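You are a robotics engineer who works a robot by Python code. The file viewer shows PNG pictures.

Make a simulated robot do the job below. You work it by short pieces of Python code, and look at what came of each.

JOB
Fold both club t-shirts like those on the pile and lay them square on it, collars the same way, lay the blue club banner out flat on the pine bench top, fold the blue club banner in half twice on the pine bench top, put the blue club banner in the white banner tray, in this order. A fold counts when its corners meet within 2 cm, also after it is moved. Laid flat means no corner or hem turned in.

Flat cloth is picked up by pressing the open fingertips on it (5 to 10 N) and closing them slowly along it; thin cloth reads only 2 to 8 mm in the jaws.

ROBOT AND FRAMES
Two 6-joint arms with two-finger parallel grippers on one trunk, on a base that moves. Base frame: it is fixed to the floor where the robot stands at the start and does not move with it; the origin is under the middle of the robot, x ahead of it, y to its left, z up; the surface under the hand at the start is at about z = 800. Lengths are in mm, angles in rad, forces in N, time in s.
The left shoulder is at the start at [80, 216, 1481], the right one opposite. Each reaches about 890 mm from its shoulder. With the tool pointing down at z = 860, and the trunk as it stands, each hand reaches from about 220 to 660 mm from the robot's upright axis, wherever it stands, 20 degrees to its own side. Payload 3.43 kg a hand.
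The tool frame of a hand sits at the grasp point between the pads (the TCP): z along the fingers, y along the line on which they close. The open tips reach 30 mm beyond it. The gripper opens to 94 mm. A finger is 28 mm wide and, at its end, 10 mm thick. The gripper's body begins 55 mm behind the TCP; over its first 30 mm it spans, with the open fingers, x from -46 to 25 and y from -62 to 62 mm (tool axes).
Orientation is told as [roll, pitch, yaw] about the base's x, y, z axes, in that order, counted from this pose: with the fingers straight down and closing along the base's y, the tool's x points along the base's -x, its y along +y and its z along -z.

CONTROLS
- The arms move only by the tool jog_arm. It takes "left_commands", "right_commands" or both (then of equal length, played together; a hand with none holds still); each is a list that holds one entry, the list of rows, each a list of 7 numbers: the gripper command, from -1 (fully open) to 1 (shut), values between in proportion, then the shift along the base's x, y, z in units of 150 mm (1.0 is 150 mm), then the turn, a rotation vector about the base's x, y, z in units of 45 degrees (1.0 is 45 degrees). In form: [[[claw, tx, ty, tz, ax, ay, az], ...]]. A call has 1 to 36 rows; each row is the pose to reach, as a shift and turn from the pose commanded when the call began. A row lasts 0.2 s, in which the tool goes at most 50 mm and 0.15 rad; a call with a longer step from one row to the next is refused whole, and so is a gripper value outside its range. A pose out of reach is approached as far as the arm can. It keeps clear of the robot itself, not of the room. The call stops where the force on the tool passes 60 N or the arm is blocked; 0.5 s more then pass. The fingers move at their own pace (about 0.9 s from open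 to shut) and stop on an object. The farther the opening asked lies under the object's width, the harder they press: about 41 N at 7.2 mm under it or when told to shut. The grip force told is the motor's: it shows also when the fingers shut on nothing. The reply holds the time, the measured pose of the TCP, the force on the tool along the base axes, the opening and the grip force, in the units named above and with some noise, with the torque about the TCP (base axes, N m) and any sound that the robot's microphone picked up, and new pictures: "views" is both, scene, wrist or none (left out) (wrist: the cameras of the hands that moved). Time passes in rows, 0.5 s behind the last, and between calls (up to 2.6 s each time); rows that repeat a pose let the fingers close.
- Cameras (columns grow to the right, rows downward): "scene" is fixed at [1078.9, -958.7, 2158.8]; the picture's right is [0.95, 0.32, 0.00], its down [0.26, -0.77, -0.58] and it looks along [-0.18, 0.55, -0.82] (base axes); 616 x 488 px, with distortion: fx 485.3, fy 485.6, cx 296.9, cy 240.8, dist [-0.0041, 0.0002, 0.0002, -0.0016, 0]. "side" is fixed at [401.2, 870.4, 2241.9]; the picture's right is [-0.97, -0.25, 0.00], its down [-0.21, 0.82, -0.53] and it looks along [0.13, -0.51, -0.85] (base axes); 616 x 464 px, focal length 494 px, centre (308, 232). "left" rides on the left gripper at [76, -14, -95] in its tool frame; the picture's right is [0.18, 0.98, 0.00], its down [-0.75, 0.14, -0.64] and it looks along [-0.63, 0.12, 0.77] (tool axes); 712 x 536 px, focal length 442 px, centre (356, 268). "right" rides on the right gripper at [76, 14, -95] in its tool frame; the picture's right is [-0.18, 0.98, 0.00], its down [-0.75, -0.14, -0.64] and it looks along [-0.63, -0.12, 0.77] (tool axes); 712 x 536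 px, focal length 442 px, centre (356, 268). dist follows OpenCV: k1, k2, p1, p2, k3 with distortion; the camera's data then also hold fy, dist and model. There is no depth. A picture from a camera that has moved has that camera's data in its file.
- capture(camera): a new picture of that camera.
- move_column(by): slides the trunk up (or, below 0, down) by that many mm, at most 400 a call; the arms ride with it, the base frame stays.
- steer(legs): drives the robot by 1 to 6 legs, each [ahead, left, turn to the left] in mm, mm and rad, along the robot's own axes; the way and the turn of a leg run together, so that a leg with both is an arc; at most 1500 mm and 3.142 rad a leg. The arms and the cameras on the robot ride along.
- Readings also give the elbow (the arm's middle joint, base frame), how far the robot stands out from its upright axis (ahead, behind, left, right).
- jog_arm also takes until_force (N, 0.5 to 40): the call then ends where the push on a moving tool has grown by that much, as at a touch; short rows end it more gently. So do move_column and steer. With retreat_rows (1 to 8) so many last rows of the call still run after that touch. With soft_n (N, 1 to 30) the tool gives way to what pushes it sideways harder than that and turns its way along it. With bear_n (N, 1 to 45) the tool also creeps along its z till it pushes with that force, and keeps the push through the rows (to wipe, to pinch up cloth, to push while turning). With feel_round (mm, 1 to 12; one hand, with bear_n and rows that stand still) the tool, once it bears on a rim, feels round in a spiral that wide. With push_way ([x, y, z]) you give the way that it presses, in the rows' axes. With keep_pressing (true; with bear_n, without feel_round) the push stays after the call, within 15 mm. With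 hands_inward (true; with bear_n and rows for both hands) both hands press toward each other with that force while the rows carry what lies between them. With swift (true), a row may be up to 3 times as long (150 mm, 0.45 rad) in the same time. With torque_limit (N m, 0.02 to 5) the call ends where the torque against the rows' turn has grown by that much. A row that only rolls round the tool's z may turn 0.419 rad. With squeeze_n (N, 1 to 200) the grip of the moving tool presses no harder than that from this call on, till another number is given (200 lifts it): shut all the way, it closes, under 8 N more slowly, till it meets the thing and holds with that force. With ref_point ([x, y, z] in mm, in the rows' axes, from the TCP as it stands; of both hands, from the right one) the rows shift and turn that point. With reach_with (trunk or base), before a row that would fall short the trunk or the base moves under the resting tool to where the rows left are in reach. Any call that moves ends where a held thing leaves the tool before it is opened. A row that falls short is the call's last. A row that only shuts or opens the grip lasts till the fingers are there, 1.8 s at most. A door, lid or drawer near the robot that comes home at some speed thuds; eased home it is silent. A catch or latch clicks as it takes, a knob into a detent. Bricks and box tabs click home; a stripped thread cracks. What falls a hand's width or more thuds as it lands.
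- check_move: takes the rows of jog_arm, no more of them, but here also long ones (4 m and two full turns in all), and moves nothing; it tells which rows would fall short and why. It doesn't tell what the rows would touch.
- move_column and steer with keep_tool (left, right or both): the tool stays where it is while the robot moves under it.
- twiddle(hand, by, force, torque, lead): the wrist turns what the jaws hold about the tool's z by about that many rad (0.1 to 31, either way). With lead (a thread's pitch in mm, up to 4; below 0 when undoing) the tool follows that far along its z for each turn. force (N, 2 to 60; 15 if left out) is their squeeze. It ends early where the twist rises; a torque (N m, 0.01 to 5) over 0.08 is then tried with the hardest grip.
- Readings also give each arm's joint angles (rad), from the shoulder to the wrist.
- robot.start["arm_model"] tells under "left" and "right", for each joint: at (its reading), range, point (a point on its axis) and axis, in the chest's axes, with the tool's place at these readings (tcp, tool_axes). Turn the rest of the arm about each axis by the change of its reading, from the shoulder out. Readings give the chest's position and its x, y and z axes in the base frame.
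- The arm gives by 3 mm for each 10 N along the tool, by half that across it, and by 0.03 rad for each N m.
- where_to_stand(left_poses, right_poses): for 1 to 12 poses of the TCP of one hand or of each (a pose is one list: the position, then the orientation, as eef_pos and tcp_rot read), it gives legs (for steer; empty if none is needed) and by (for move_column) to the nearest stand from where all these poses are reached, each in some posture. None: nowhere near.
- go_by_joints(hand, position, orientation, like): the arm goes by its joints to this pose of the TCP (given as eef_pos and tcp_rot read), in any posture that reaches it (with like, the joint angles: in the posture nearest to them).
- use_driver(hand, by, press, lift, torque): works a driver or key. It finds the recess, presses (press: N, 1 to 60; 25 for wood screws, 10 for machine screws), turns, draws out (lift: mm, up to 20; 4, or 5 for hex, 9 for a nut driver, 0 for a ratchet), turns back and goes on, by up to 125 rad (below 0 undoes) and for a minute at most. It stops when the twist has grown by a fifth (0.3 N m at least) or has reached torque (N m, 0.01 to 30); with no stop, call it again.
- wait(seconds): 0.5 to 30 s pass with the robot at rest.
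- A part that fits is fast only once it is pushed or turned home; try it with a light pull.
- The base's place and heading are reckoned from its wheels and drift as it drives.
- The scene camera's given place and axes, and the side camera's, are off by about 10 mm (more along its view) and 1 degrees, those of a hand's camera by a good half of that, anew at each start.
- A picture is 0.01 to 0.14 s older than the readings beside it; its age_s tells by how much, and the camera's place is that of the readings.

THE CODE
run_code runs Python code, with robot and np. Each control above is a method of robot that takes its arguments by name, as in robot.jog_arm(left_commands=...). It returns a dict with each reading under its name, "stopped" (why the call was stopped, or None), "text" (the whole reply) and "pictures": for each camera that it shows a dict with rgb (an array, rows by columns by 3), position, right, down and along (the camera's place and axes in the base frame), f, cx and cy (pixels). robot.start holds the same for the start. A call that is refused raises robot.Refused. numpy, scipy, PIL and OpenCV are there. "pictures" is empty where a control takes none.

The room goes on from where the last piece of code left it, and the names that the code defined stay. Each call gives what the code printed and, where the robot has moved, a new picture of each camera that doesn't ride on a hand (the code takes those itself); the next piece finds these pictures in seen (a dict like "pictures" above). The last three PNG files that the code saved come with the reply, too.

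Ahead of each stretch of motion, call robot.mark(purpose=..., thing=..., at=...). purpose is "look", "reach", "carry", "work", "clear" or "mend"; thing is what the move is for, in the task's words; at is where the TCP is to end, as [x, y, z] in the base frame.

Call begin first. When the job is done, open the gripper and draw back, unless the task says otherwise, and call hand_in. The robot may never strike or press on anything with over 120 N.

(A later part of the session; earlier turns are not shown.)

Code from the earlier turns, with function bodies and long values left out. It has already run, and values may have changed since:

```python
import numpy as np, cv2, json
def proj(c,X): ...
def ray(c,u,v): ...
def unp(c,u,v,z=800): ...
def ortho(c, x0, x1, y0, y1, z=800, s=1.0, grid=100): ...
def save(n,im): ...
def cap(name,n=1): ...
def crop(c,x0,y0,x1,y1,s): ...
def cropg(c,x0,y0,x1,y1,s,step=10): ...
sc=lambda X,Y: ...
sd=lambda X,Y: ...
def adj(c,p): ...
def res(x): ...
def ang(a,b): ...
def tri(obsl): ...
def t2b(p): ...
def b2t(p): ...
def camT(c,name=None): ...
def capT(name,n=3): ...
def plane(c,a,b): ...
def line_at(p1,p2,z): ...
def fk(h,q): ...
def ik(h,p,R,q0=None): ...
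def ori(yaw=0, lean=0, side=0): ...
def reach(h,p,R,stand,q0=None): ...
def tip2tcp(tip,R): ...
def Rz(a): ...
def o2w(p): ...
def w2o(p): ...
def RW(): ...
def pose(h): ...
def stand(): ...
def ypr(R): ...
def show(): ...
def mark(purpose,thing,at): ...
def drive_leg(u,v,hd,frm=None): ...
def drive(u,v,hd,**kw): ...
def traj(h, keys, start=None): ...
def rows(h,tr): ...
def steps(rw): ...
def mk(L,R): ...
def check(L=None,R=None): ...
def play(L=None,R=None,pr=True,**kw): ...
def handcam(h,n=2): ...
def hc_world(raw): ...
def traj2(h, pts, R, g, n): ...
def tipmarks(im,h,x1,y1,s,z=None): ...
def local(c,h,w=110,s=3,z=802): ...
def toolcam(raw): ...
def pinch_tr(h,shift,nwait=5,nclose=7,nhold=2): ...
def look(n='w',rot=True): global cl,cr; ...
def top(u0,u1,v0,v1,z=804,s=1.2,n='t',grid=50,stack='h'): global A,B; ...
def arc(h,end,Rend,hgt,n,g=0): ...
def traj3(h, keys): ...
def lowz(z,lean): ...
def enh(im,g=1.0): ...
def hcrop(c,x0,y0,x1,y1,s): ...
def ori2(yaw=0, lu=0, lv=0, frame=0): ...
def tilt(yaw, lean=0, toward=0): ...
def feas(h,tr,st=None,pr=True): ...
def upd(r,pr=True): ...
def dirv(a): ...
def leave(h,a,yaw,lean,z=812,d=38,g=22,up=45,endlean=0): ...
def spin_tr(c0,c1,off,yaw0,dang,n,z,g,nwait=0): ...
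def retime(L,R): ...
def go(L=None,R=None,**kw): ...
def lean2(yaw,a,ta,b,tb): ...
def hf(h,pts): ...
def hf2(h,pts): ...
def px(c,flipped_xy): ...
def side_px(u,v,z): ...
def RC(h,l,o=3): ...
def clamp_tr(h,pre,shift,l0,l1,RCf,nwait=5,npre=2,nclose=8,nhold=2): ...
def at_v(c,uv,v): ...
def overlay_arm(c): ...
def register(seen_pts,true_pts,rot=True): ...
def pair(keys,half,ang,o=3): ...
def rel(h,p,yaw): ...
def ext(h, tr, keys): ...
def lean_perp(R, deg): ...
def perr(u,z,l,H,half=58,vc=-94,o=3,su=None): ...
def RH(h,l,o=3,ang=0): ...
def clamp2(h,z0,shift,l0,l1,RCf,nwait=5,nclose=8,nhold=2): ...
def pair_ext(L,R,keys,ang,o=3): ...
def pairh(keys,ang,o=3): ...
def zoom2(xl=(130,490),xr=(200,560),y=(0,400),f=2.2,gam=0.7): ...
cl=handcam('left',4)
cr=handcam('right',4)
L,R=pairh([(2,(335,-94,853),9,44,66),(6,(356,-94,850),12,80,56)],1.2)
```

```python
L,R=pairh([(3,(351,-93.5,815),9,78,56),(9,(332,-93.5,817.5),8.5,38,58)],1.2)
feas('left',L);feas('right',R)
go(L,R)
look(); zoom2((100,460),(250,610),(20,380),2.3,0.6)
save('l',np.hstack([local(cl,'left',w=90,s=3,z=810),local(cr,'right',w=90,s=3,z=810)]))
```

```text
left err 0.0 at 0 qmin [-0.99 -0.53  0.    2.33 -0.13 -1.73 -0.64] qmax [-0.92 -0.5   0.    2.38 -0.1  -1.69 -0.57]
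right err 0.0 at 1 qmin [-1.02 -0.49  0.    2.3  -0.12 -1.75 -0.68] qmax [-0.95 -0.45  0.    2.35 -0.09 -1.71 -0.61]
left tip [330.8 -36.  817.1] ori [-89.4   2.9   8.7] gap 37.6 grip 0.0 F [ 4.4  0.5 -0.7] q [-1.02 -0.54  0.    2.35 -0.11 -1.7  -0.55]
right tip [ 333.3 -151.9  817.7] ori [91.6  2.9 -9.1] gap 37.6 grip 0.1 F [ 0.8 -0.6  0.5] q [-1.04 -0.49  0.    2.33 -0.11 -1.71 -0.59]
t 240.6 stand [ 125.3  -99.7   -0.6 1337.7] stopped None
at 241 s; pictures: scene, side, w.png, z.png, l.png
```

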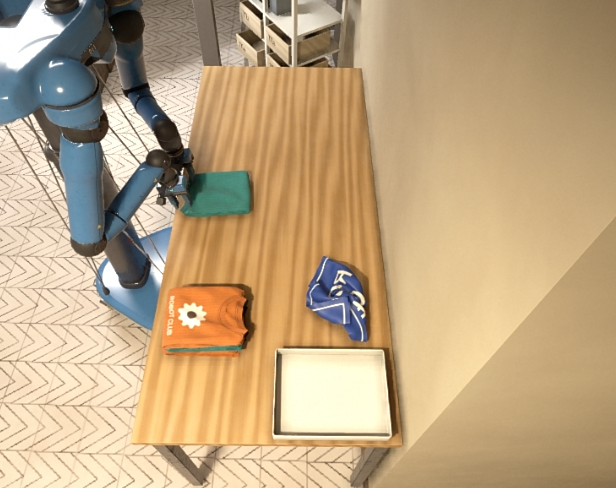

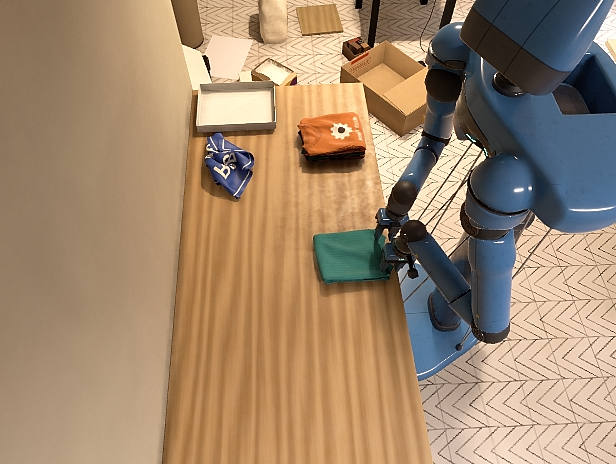

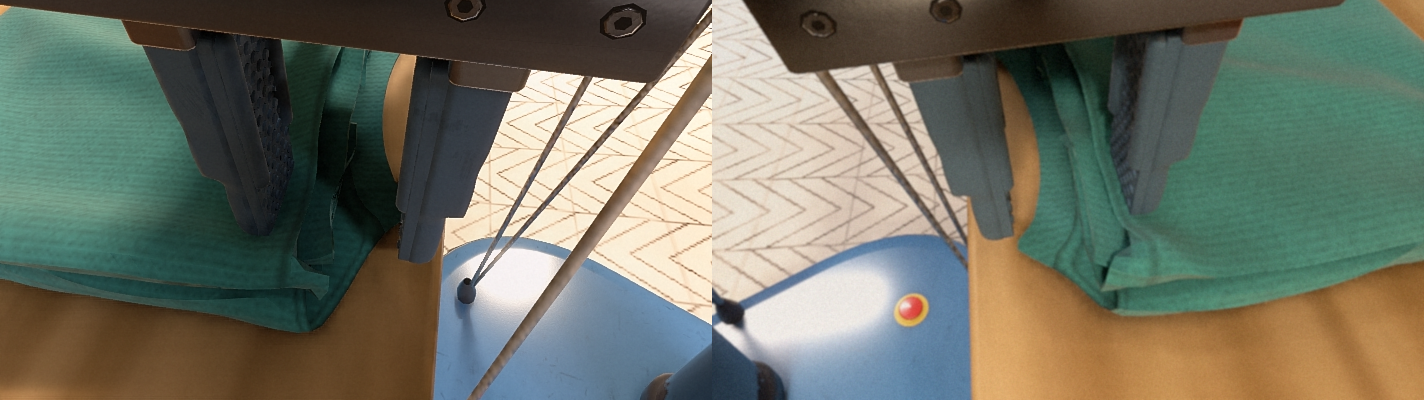

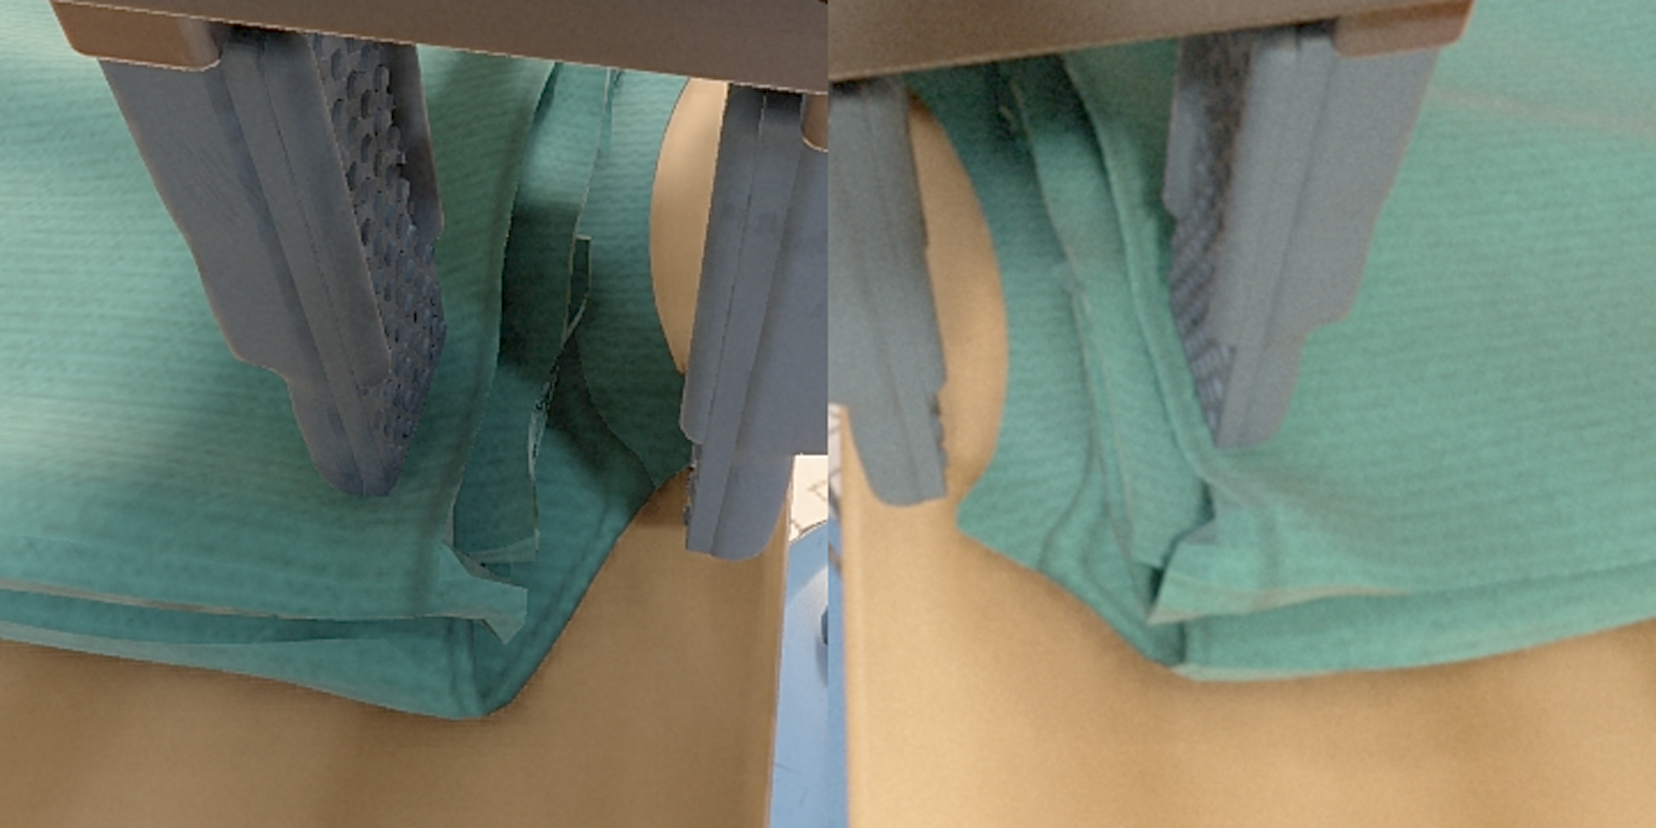

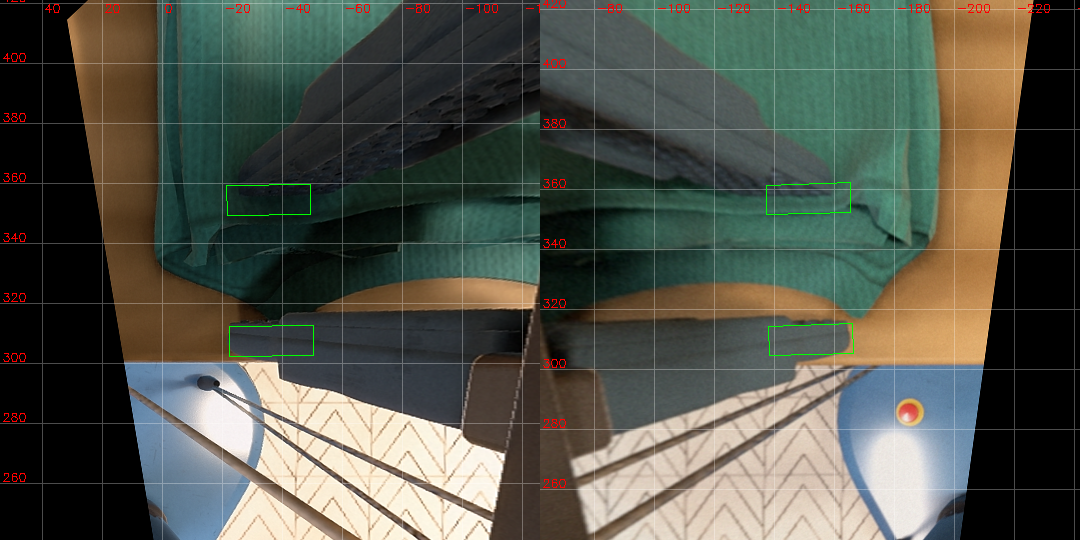

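```python
L,R=pairh([(1,(332,-94,823),8.5,38,59),(4,(339.5,-95,822),10,54,66),(5,(339.5,-95,817),10,54,66)],1.9)
mark('reach','teal club t-shirt',(362,-95,835))
go(L,R)
RH2=lambda h,l: RH(h,l,3,1.9)
L=clamp2('left',816,22*dirv(1.9),10,16,RH2,nwait=5,nclose=9); R=clamp2('right',816,22*dirv(1.9),10,16,RH2,nwait=5,nclose=9)
go(L,R,bear_n=10); look(); zoom2((100,460),(250,610),(20,380),2.3,0.6)
```

```text
left tip [337.3 -29.5 817.5] ori [-88.5   2.9  10. ] gap 53.5 grip 0.1 F [ 0.9 -1.1  0.5] q [-0.99 -0.55  0.    2.36 -0.12 -1.68 -0.56]
right tip [ 341.8 -160.9  816.7] ori [92.1  3.  -9.8] gap 53.5 grip 0.0 F [1.1 0.1 0.4] q [-0.98 -0.51  0.    2.34 -0.11 -1.68 -0.65]
t 241.9 stand [ 125.3  -99.7   -0.6 1337.7] stopped None
  | left_mean force: [-1.0, -2.56, 8.98] | right_mean force: [-2.97, -0.19, 8.72]
left tip [360.5 -29.7 806.8] ori [-88.9   2.9  16.1] gap 5.0 grip 41.5 F [-1.9 -2.8  9.2] q [-0.99 -0.56  0.    2.31 -0.21 -1.57 -0.56]
right tip [ 364.4 -159.   807.5] ori [ 92.8   3.2 -16.1] gap 7.3 grip 23.2 F [-2.6  0.6  8.2] q [-0.99 -0.52  0.    2.29 -0.19 -1.56 -0.66]
t 245.4 stand [ 125.2  -99.7   -0.6 1337.7] stopped None
at 245 s; pictures: scene, side, w.png, z.png
```

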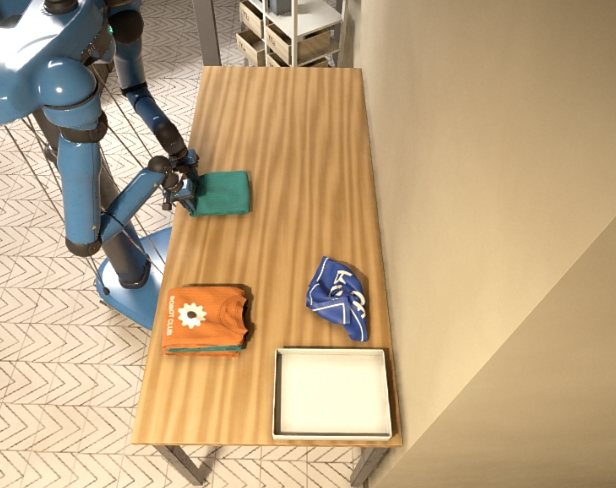

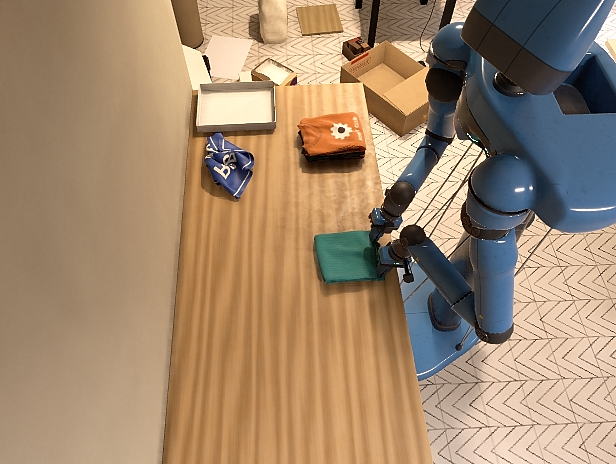

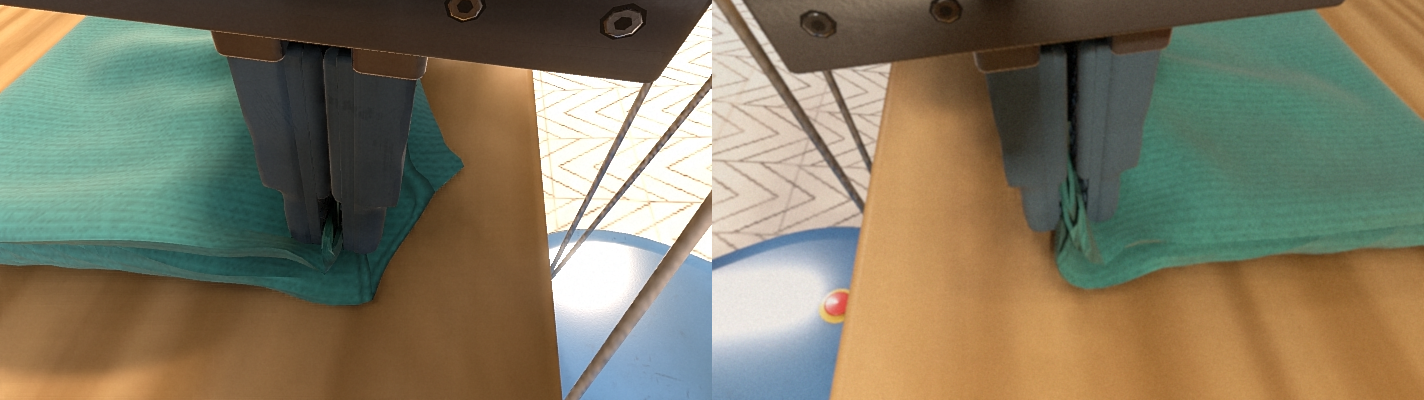

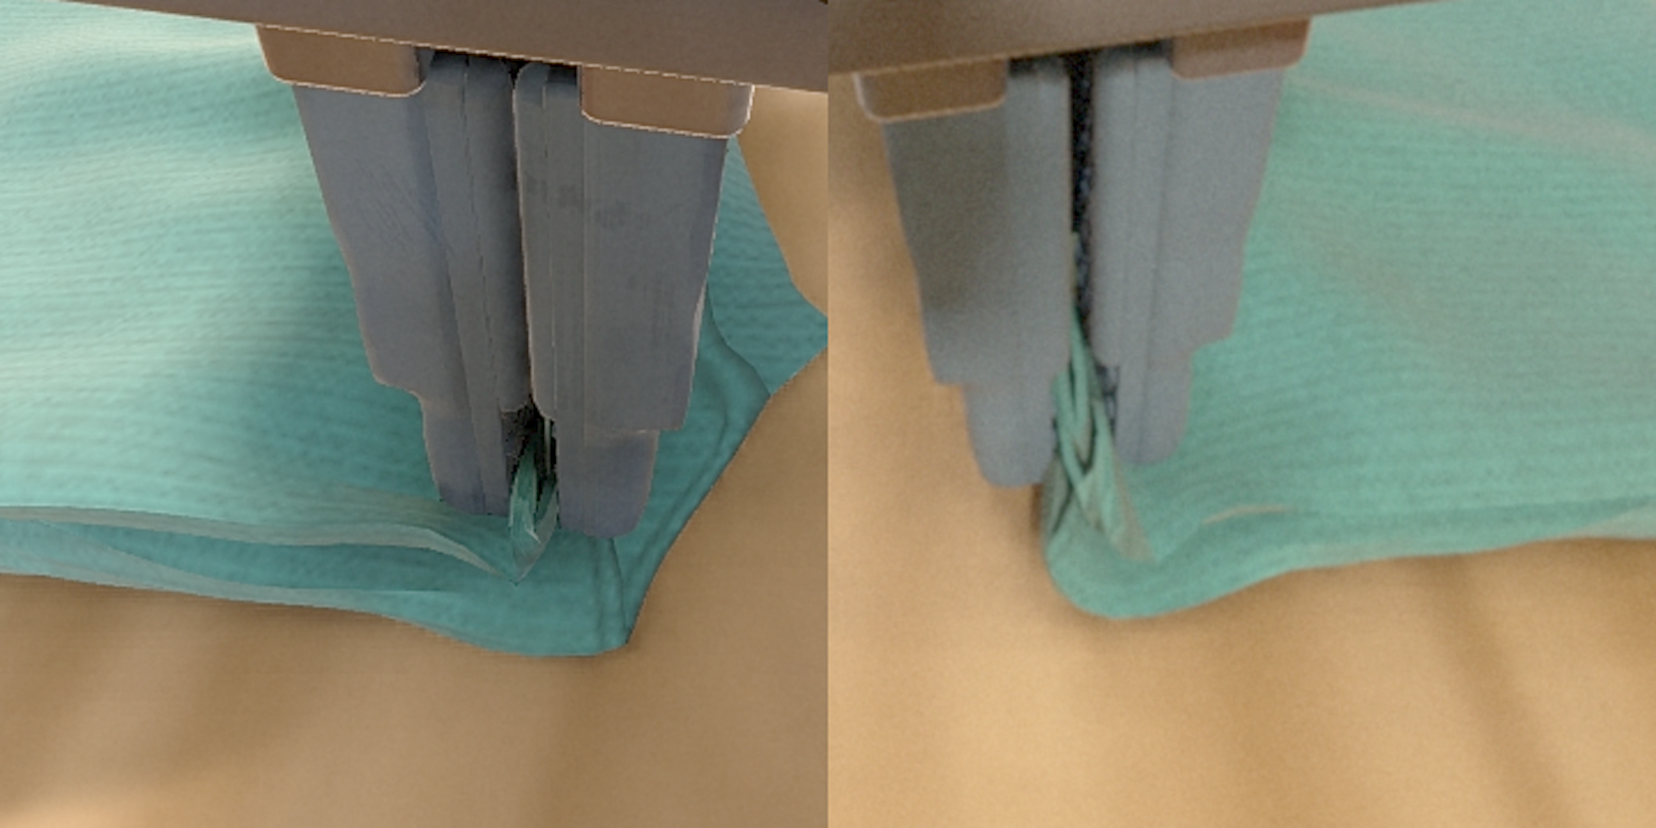

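```python
save('l',np.hstack([local(cl,'left',w=90,s=4,z=803),local(cr,'right',w=90,s=4,z=803)]))
top(280,680,-280,100,z=815,s=1.6)
```

```text
at 245 s; pictures: l.png, t.png
```

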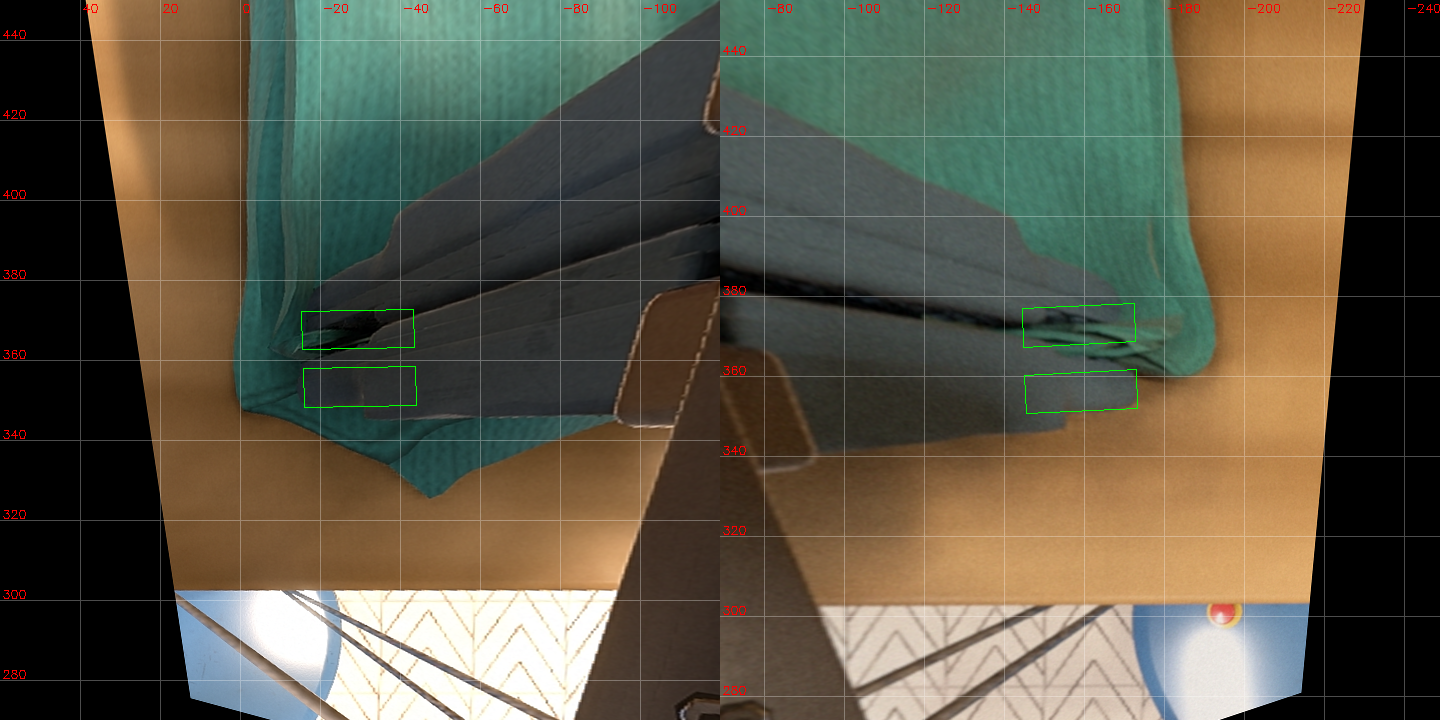

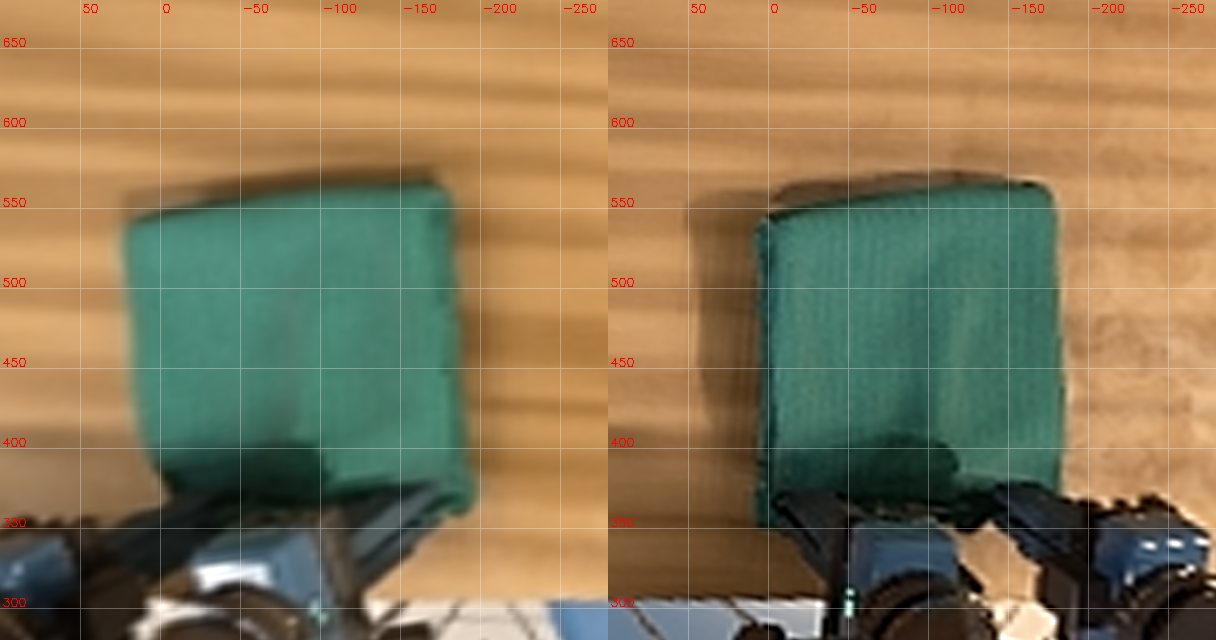

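```python
RL=lambda h,l: RH(h,l,1,1.9)
L=traj3('left',[(1,(362,-29.5,819),RL('left',14),0),(3,(373,-29,823),RL('left',12),0),(4,(370,-29,822),RL('left',11),12),(8,(349.5,-29,820),RL('left',7.5),53)])
mark('mend','teal club t-shirt',(372,-29,835))
go(L,None); cl=handcam('left',2)
save('l',np.hstack([local(cl,'left',w=90,s=4,z=803),cv2.resize(cl['rgb'][::-1,::-1][136:496,160:520],(720,720))]))
```

```text
left tip [349.8 -28.3 816.2] ori [-88.2   1.    7.2] gap 52.8 grip 0.0 F [2.5 0.  1.5] q [-0.89 -0.49  0.    2.33 -0.09 -1.75 -0.65]
right tip [ 365.2 -158.9  807.5] ori [ 92.8   3.2 -16.1] gap 7.3 grip 22.3 F [-2.6  0.3  8.5] q [-0.99 -0.52  0.    2.29 -0.19 -1.56 -0.66]
t 247.5 stand [ 125.2  -99.7   -0.6 1337.7] stopped None
at 248 s; pictures: scene, side, l.png
```

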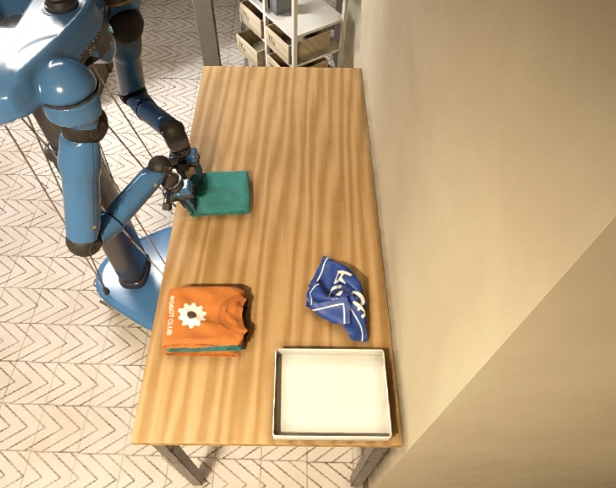

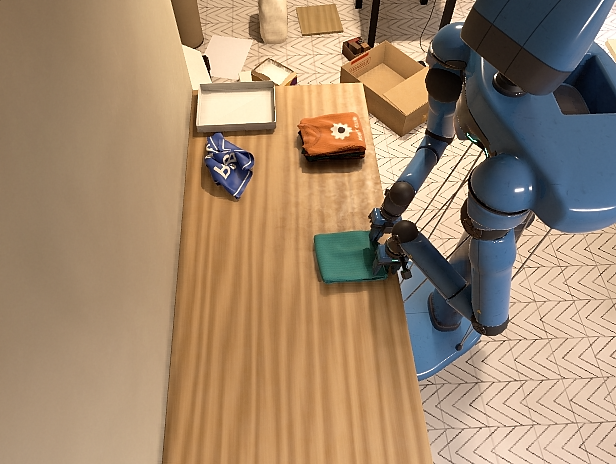

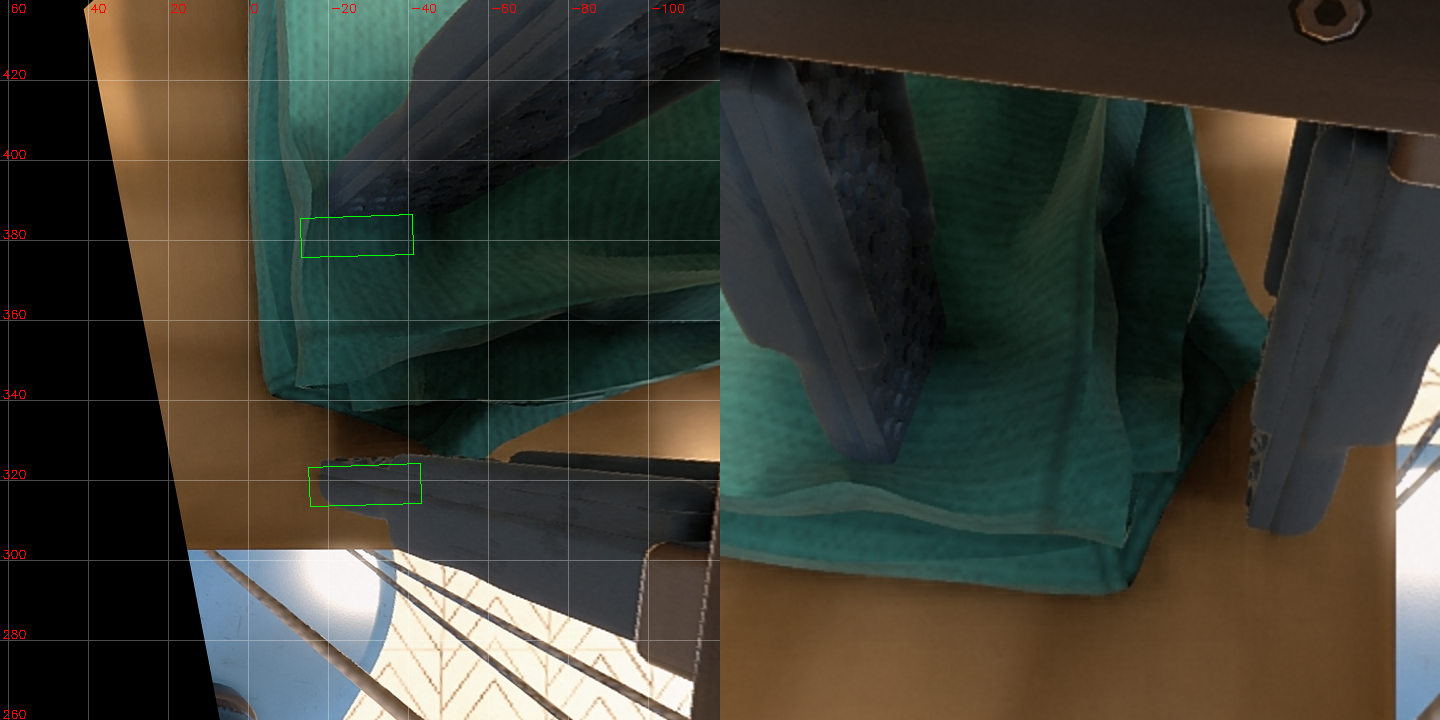

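```python
p0=np.array([346.,-28.3,813]); tr=[(np.array([347.5,-28.3,817]),RL('left',7.3),49)]+[(p0,RL('left',7.3),46)]*5
for g,l in((42,8),(37,9),(32,10.5),(27,12),(22,14),(17,16),(12,17.5),(0,18),(0,18),(0,18),(0,18)):
    tr.append((p0+(46-max(g,7))/2*dirv(1.9),RL('left',l),g))
go(tr,None,bear_n=10); look(); zoom2((100,460),(250,610),(20,380),2.3,0.6)
```

```text
| left_mean force: [-0.39, -0.49, 13.09] | right_mean force: [-1.88, 0.2, 8.32]
left tip [365.6 -29.3 807.9] ori [-88.6   1.3  18.4] gap 7.6 grip 38.3 F [-0.7 -0.3 12.2] q [-1.03 -0.55  0.    2.3  -0.27 -1.58 -0.52]
right tip [ 364.9 -159.   807.5] ori [ 92.8   3.2 -16.2] gap 7.3 grip 22.8 F [-2.   0.7  8.3] q [-0.99 -0.52  0.    2.29 -0.19 -1.56 -0.66]
t 251.1 stand [ 125.3  -99.7   -0.6 1337.7] stopped None
at 251 s; pictures: scene, side, w.png, z.png
```

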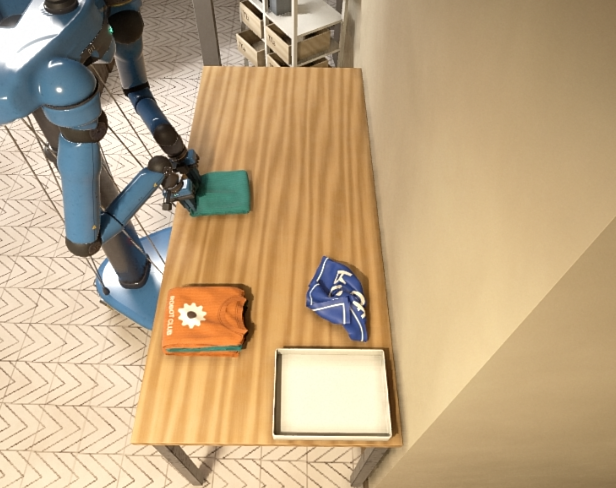

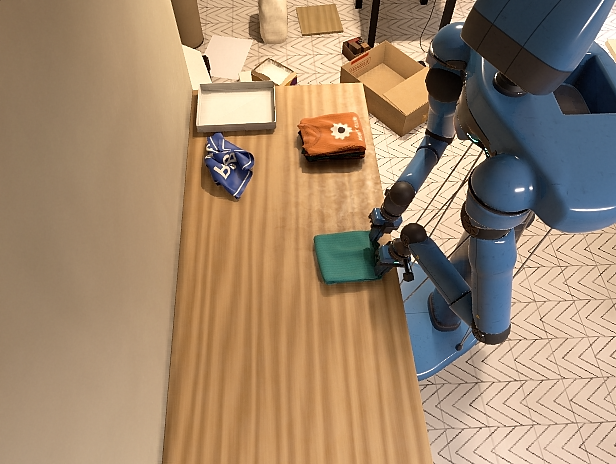

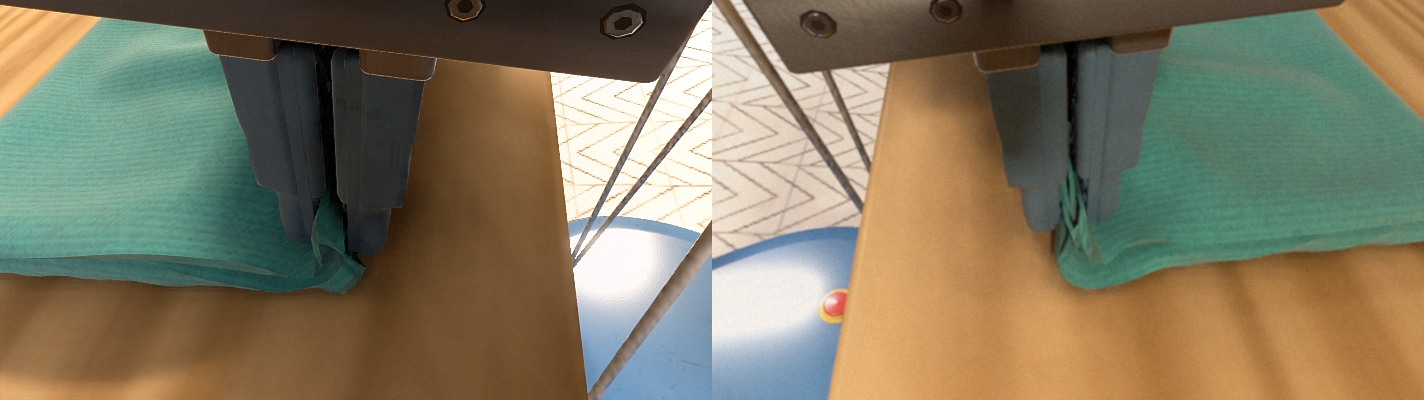

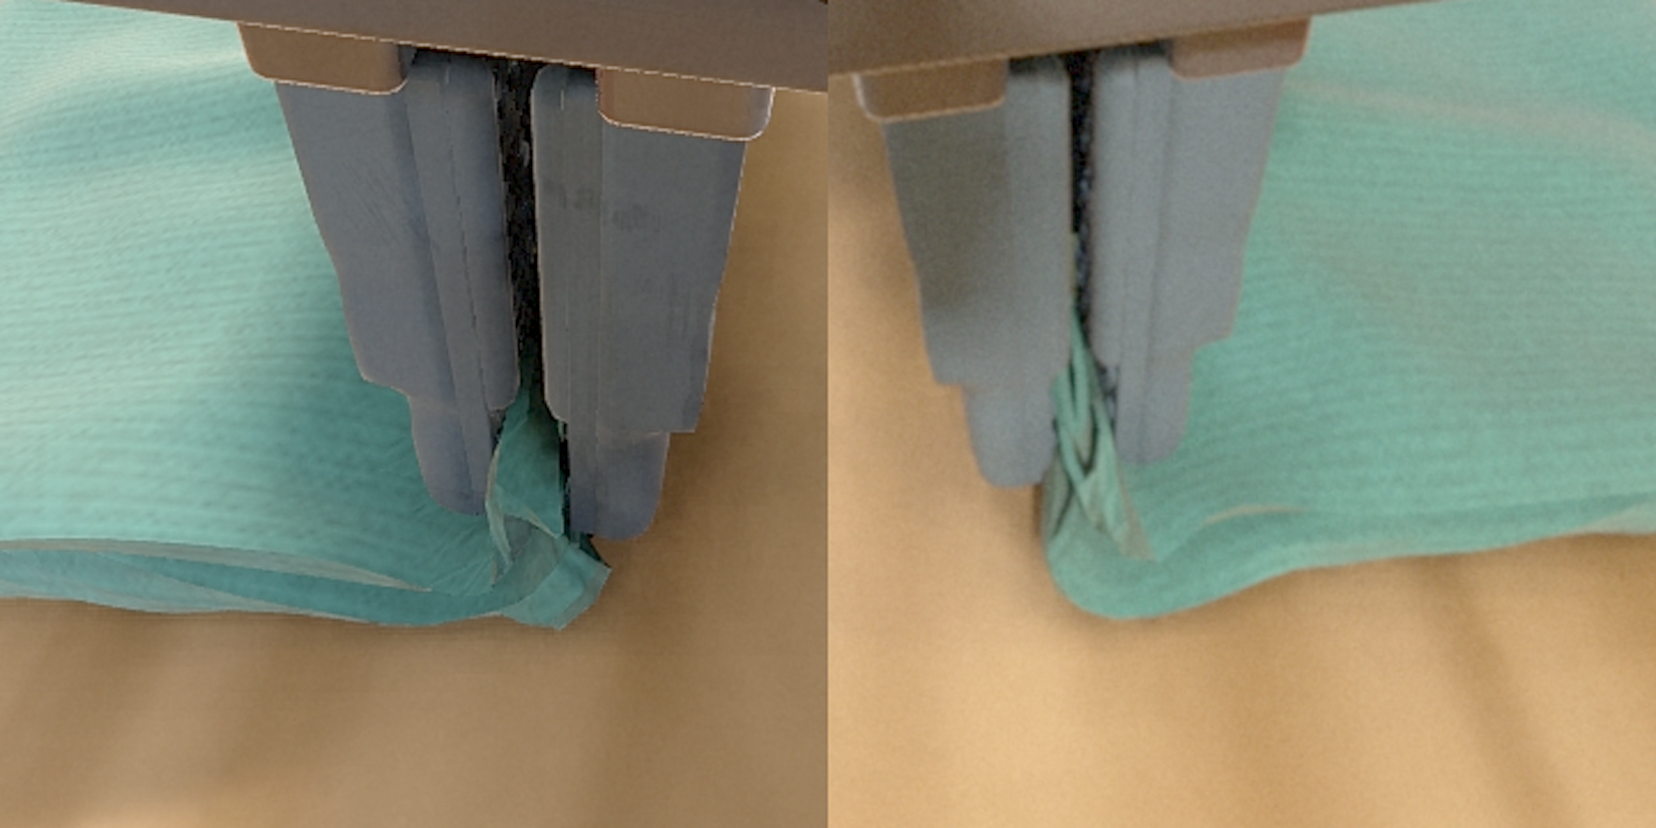

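```python
A=capT('scene',6);B=capT('side',6); PA,PB=A,B
save('t',np.hstack([ortho(A,300,640,-760,-440,z=862,s=2.4,grid=20),ortho(B,300,640,-760,-440,z=862,s=2.4,grid=20)]))
L,R=pair([(2,(372,-94.3,835),17,0),(5,(412,-94.3,885),20,0),(8,(475,-94.3,928),25,0)],65,0)
feas('left',L);feas('right',R)
mark('carry','teal club t-shirt',(547,-592,915))
go(L,R); upd(robot.move_column(by=168)); show(); look()
```

```text
left err 0.0 at 4 qmin [-0.98 -0.54  0.    2.34 -0.24 -1.83 -1.02] qmax [-0.65 -0.27  0.    2.5  -0.21 -1.6  -0.6 ]
right err 0.0 at 3 qmin [-0.98 -0.51  0.    2.33 -0.24 -1.84 -1.  ] qmax [-0.71 -0.24  0.    2.47 -0.2  -1.6  -0.65]
left tip [477.2 -27.3 923.9] ori [-91.1   2.3  24.5] gap 6.9 grip 35.8 F [ 1.3 -0.5 -0.6] q [-0.65 -0.28  0.    2.48 -0.23 -1.83 -1.02]
right tip [ 476.6 -160.   924.6] ori [ 91.6   2.4 -24.5] gap 6.6 grip 20.5 F [-0.3  2.  -1.6] q [-0.71 -0.24  0.    2.46 -0.24 -1.84 -1.  ]
t 253.2 stand [ 125.4  -99.6   -0.6 1337.7] stopped None
left tip [ 476.5  -28.1 1091.6] ori [-91.1   2.3  24.7] gap 6.9 grip 35.2 F [ 1.6 -0.1 -2.2] q [-0.66 -0.28  0.    2.48 -0.23 -1.82 -1.01]
right tip [ 476.2 -160.  1092.1] ori [ 91.6   2.4 -24.8] gap 6.6 grip 20.3 F [-0.5  1.2  0.6] q [-0.71 -0.24  0.    2.46 -0.24 -1.83 -1.  ]
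t 255.8 stand [ 125.2  -99.7   -0.6 1505.6] stopped None
at 256 s; pictures: scene, side, t.png, w.png
```

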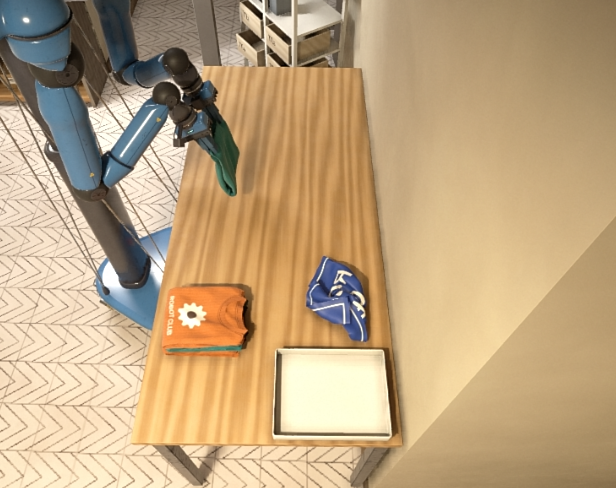

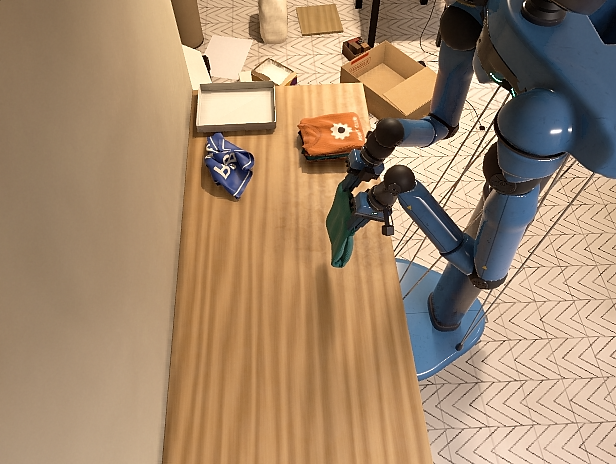

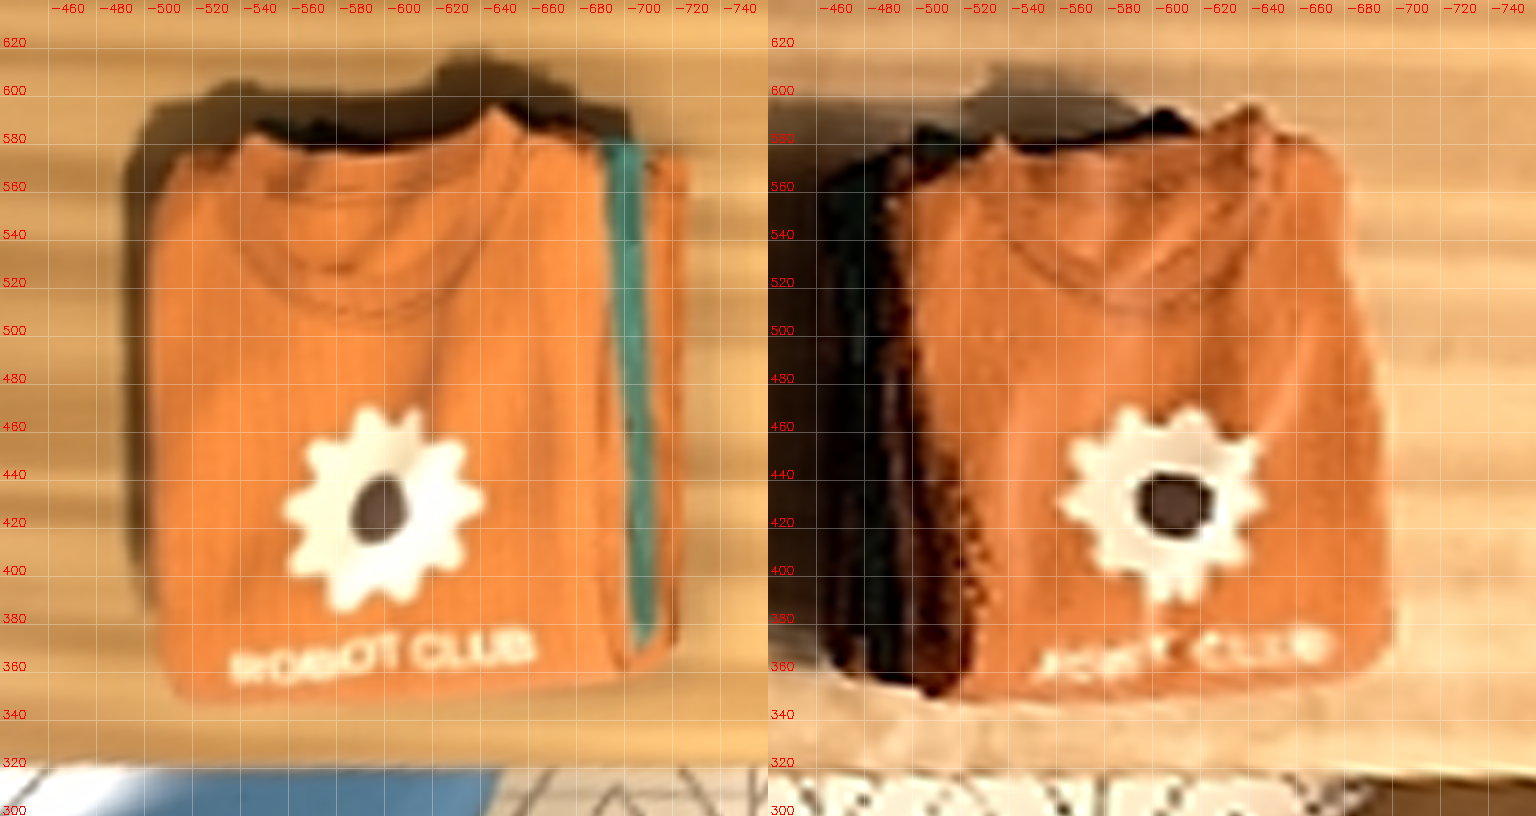

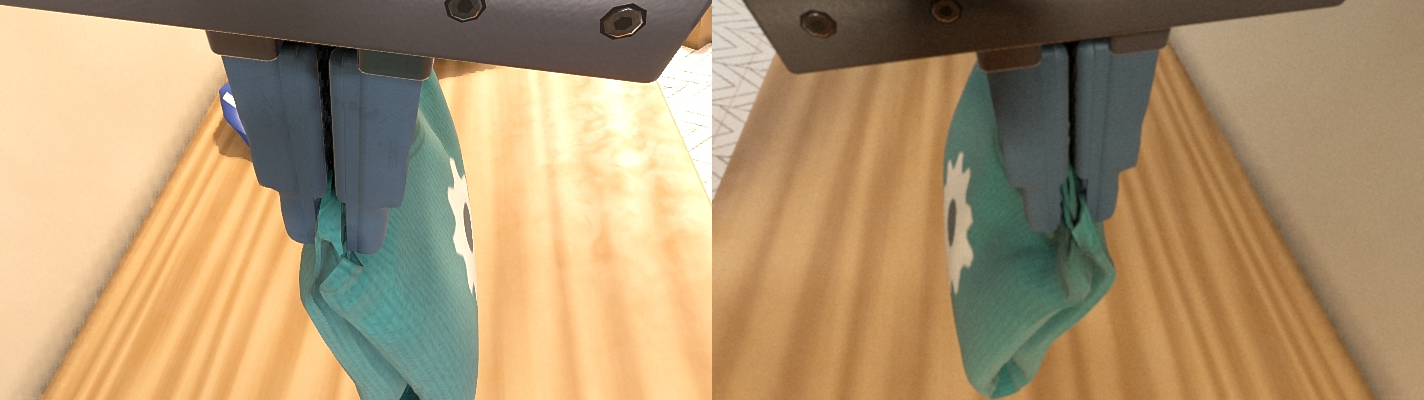

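```python
A=capT('scene',4);B=capT('side',4); look()
def onv(c,uv,v):
    d=ray(c,*uv); p=np.asarray(c['position']); return p+d*(v-p[1])/d[1]
print(onv(A,(233,195.5),-183).round(),onv(B,(338,267),0).round())
print(tri([(A,(233,195.5)),(cr,px(None,(1003-712,398)))]))
gear=tri([(PA,proj(PA,(427,-598,862))),(PB,proj(PB,(430,-609,862)))]); print(gear)
save('z',np.hstack([cv2.resize(A['rgb'][90:210,180:260],None,fx=6,fy=6,interpolation=cv2.INTER_CUBIC),cv2.resize(B['rgb'][160:280,305:385],None,fx=6,fy=6,interpolation=cv2.INTER_CUBIC)]))
save('w',np.hstack([cl['rgb'][::-1,::-1],cr['rgb'][::-1,::-1]]))
print(drive_leg(55,-565,0))
```

```text
[ 521. -183.  913.] [505.  -0. 908.]
(array([ 517.84130498, -173.82026113,  900.63311572]), [0.3, 1.9])
(array([ 430.03340912, -601.84802193,  869.83778819]), [0.4, 0.3])
[-67.9428697171408, -465.6333456963983, 0.009823082989938794]
at 258 s; pictures: z.png, w.png
```

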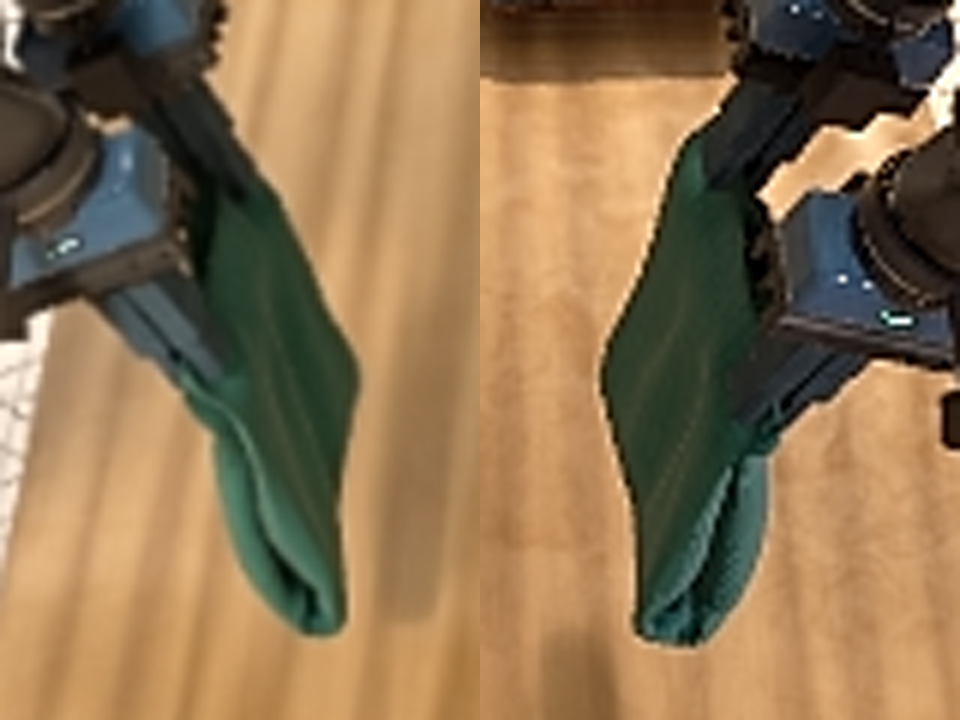

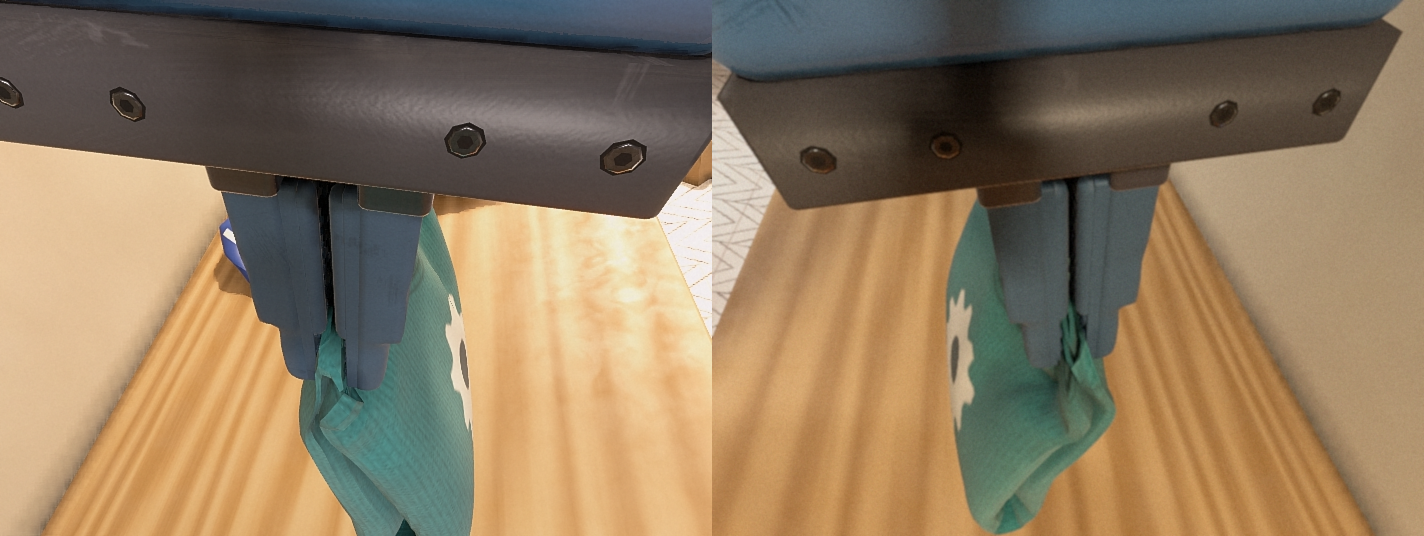

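```python
drive(55,-565,0); show()
look(); save('w',np.hstack([cl['rgb'][::-1,::-1],cr['rgb'][::-1,::-1]]))
save('l',np.hstack([ortho(cl,260,660,-780,-420,z=866,s=2,grid=20),ortho(cr,260,660,-780,-420,z=866,s=2,grid=20)]))
```

```text
left tip [ 405.  -492.2 1091.8] ori [-90.7   2.4  24.7] gap 6.9 grip 35.4 F [ 2.4 -1.4 -1.1] q [-0.65 -0.28  0.    2.48 -0.23 -1.82 -1.02]
right tip [ 405.6 -624.  1092.4] ori [ 92.    2.3 -24.8] gap 6.6 grip 19.7 F [ 0.2  0.9 -0.2] q [-0.71 -0.24  0.    2.46 -0.24 -1.83 -1.  ]
t 261.4 stand [  52.8 -569.1   -0.2 1505.6] stopped None
at 262 s; pictures: scene, side, w.png, l.png
```

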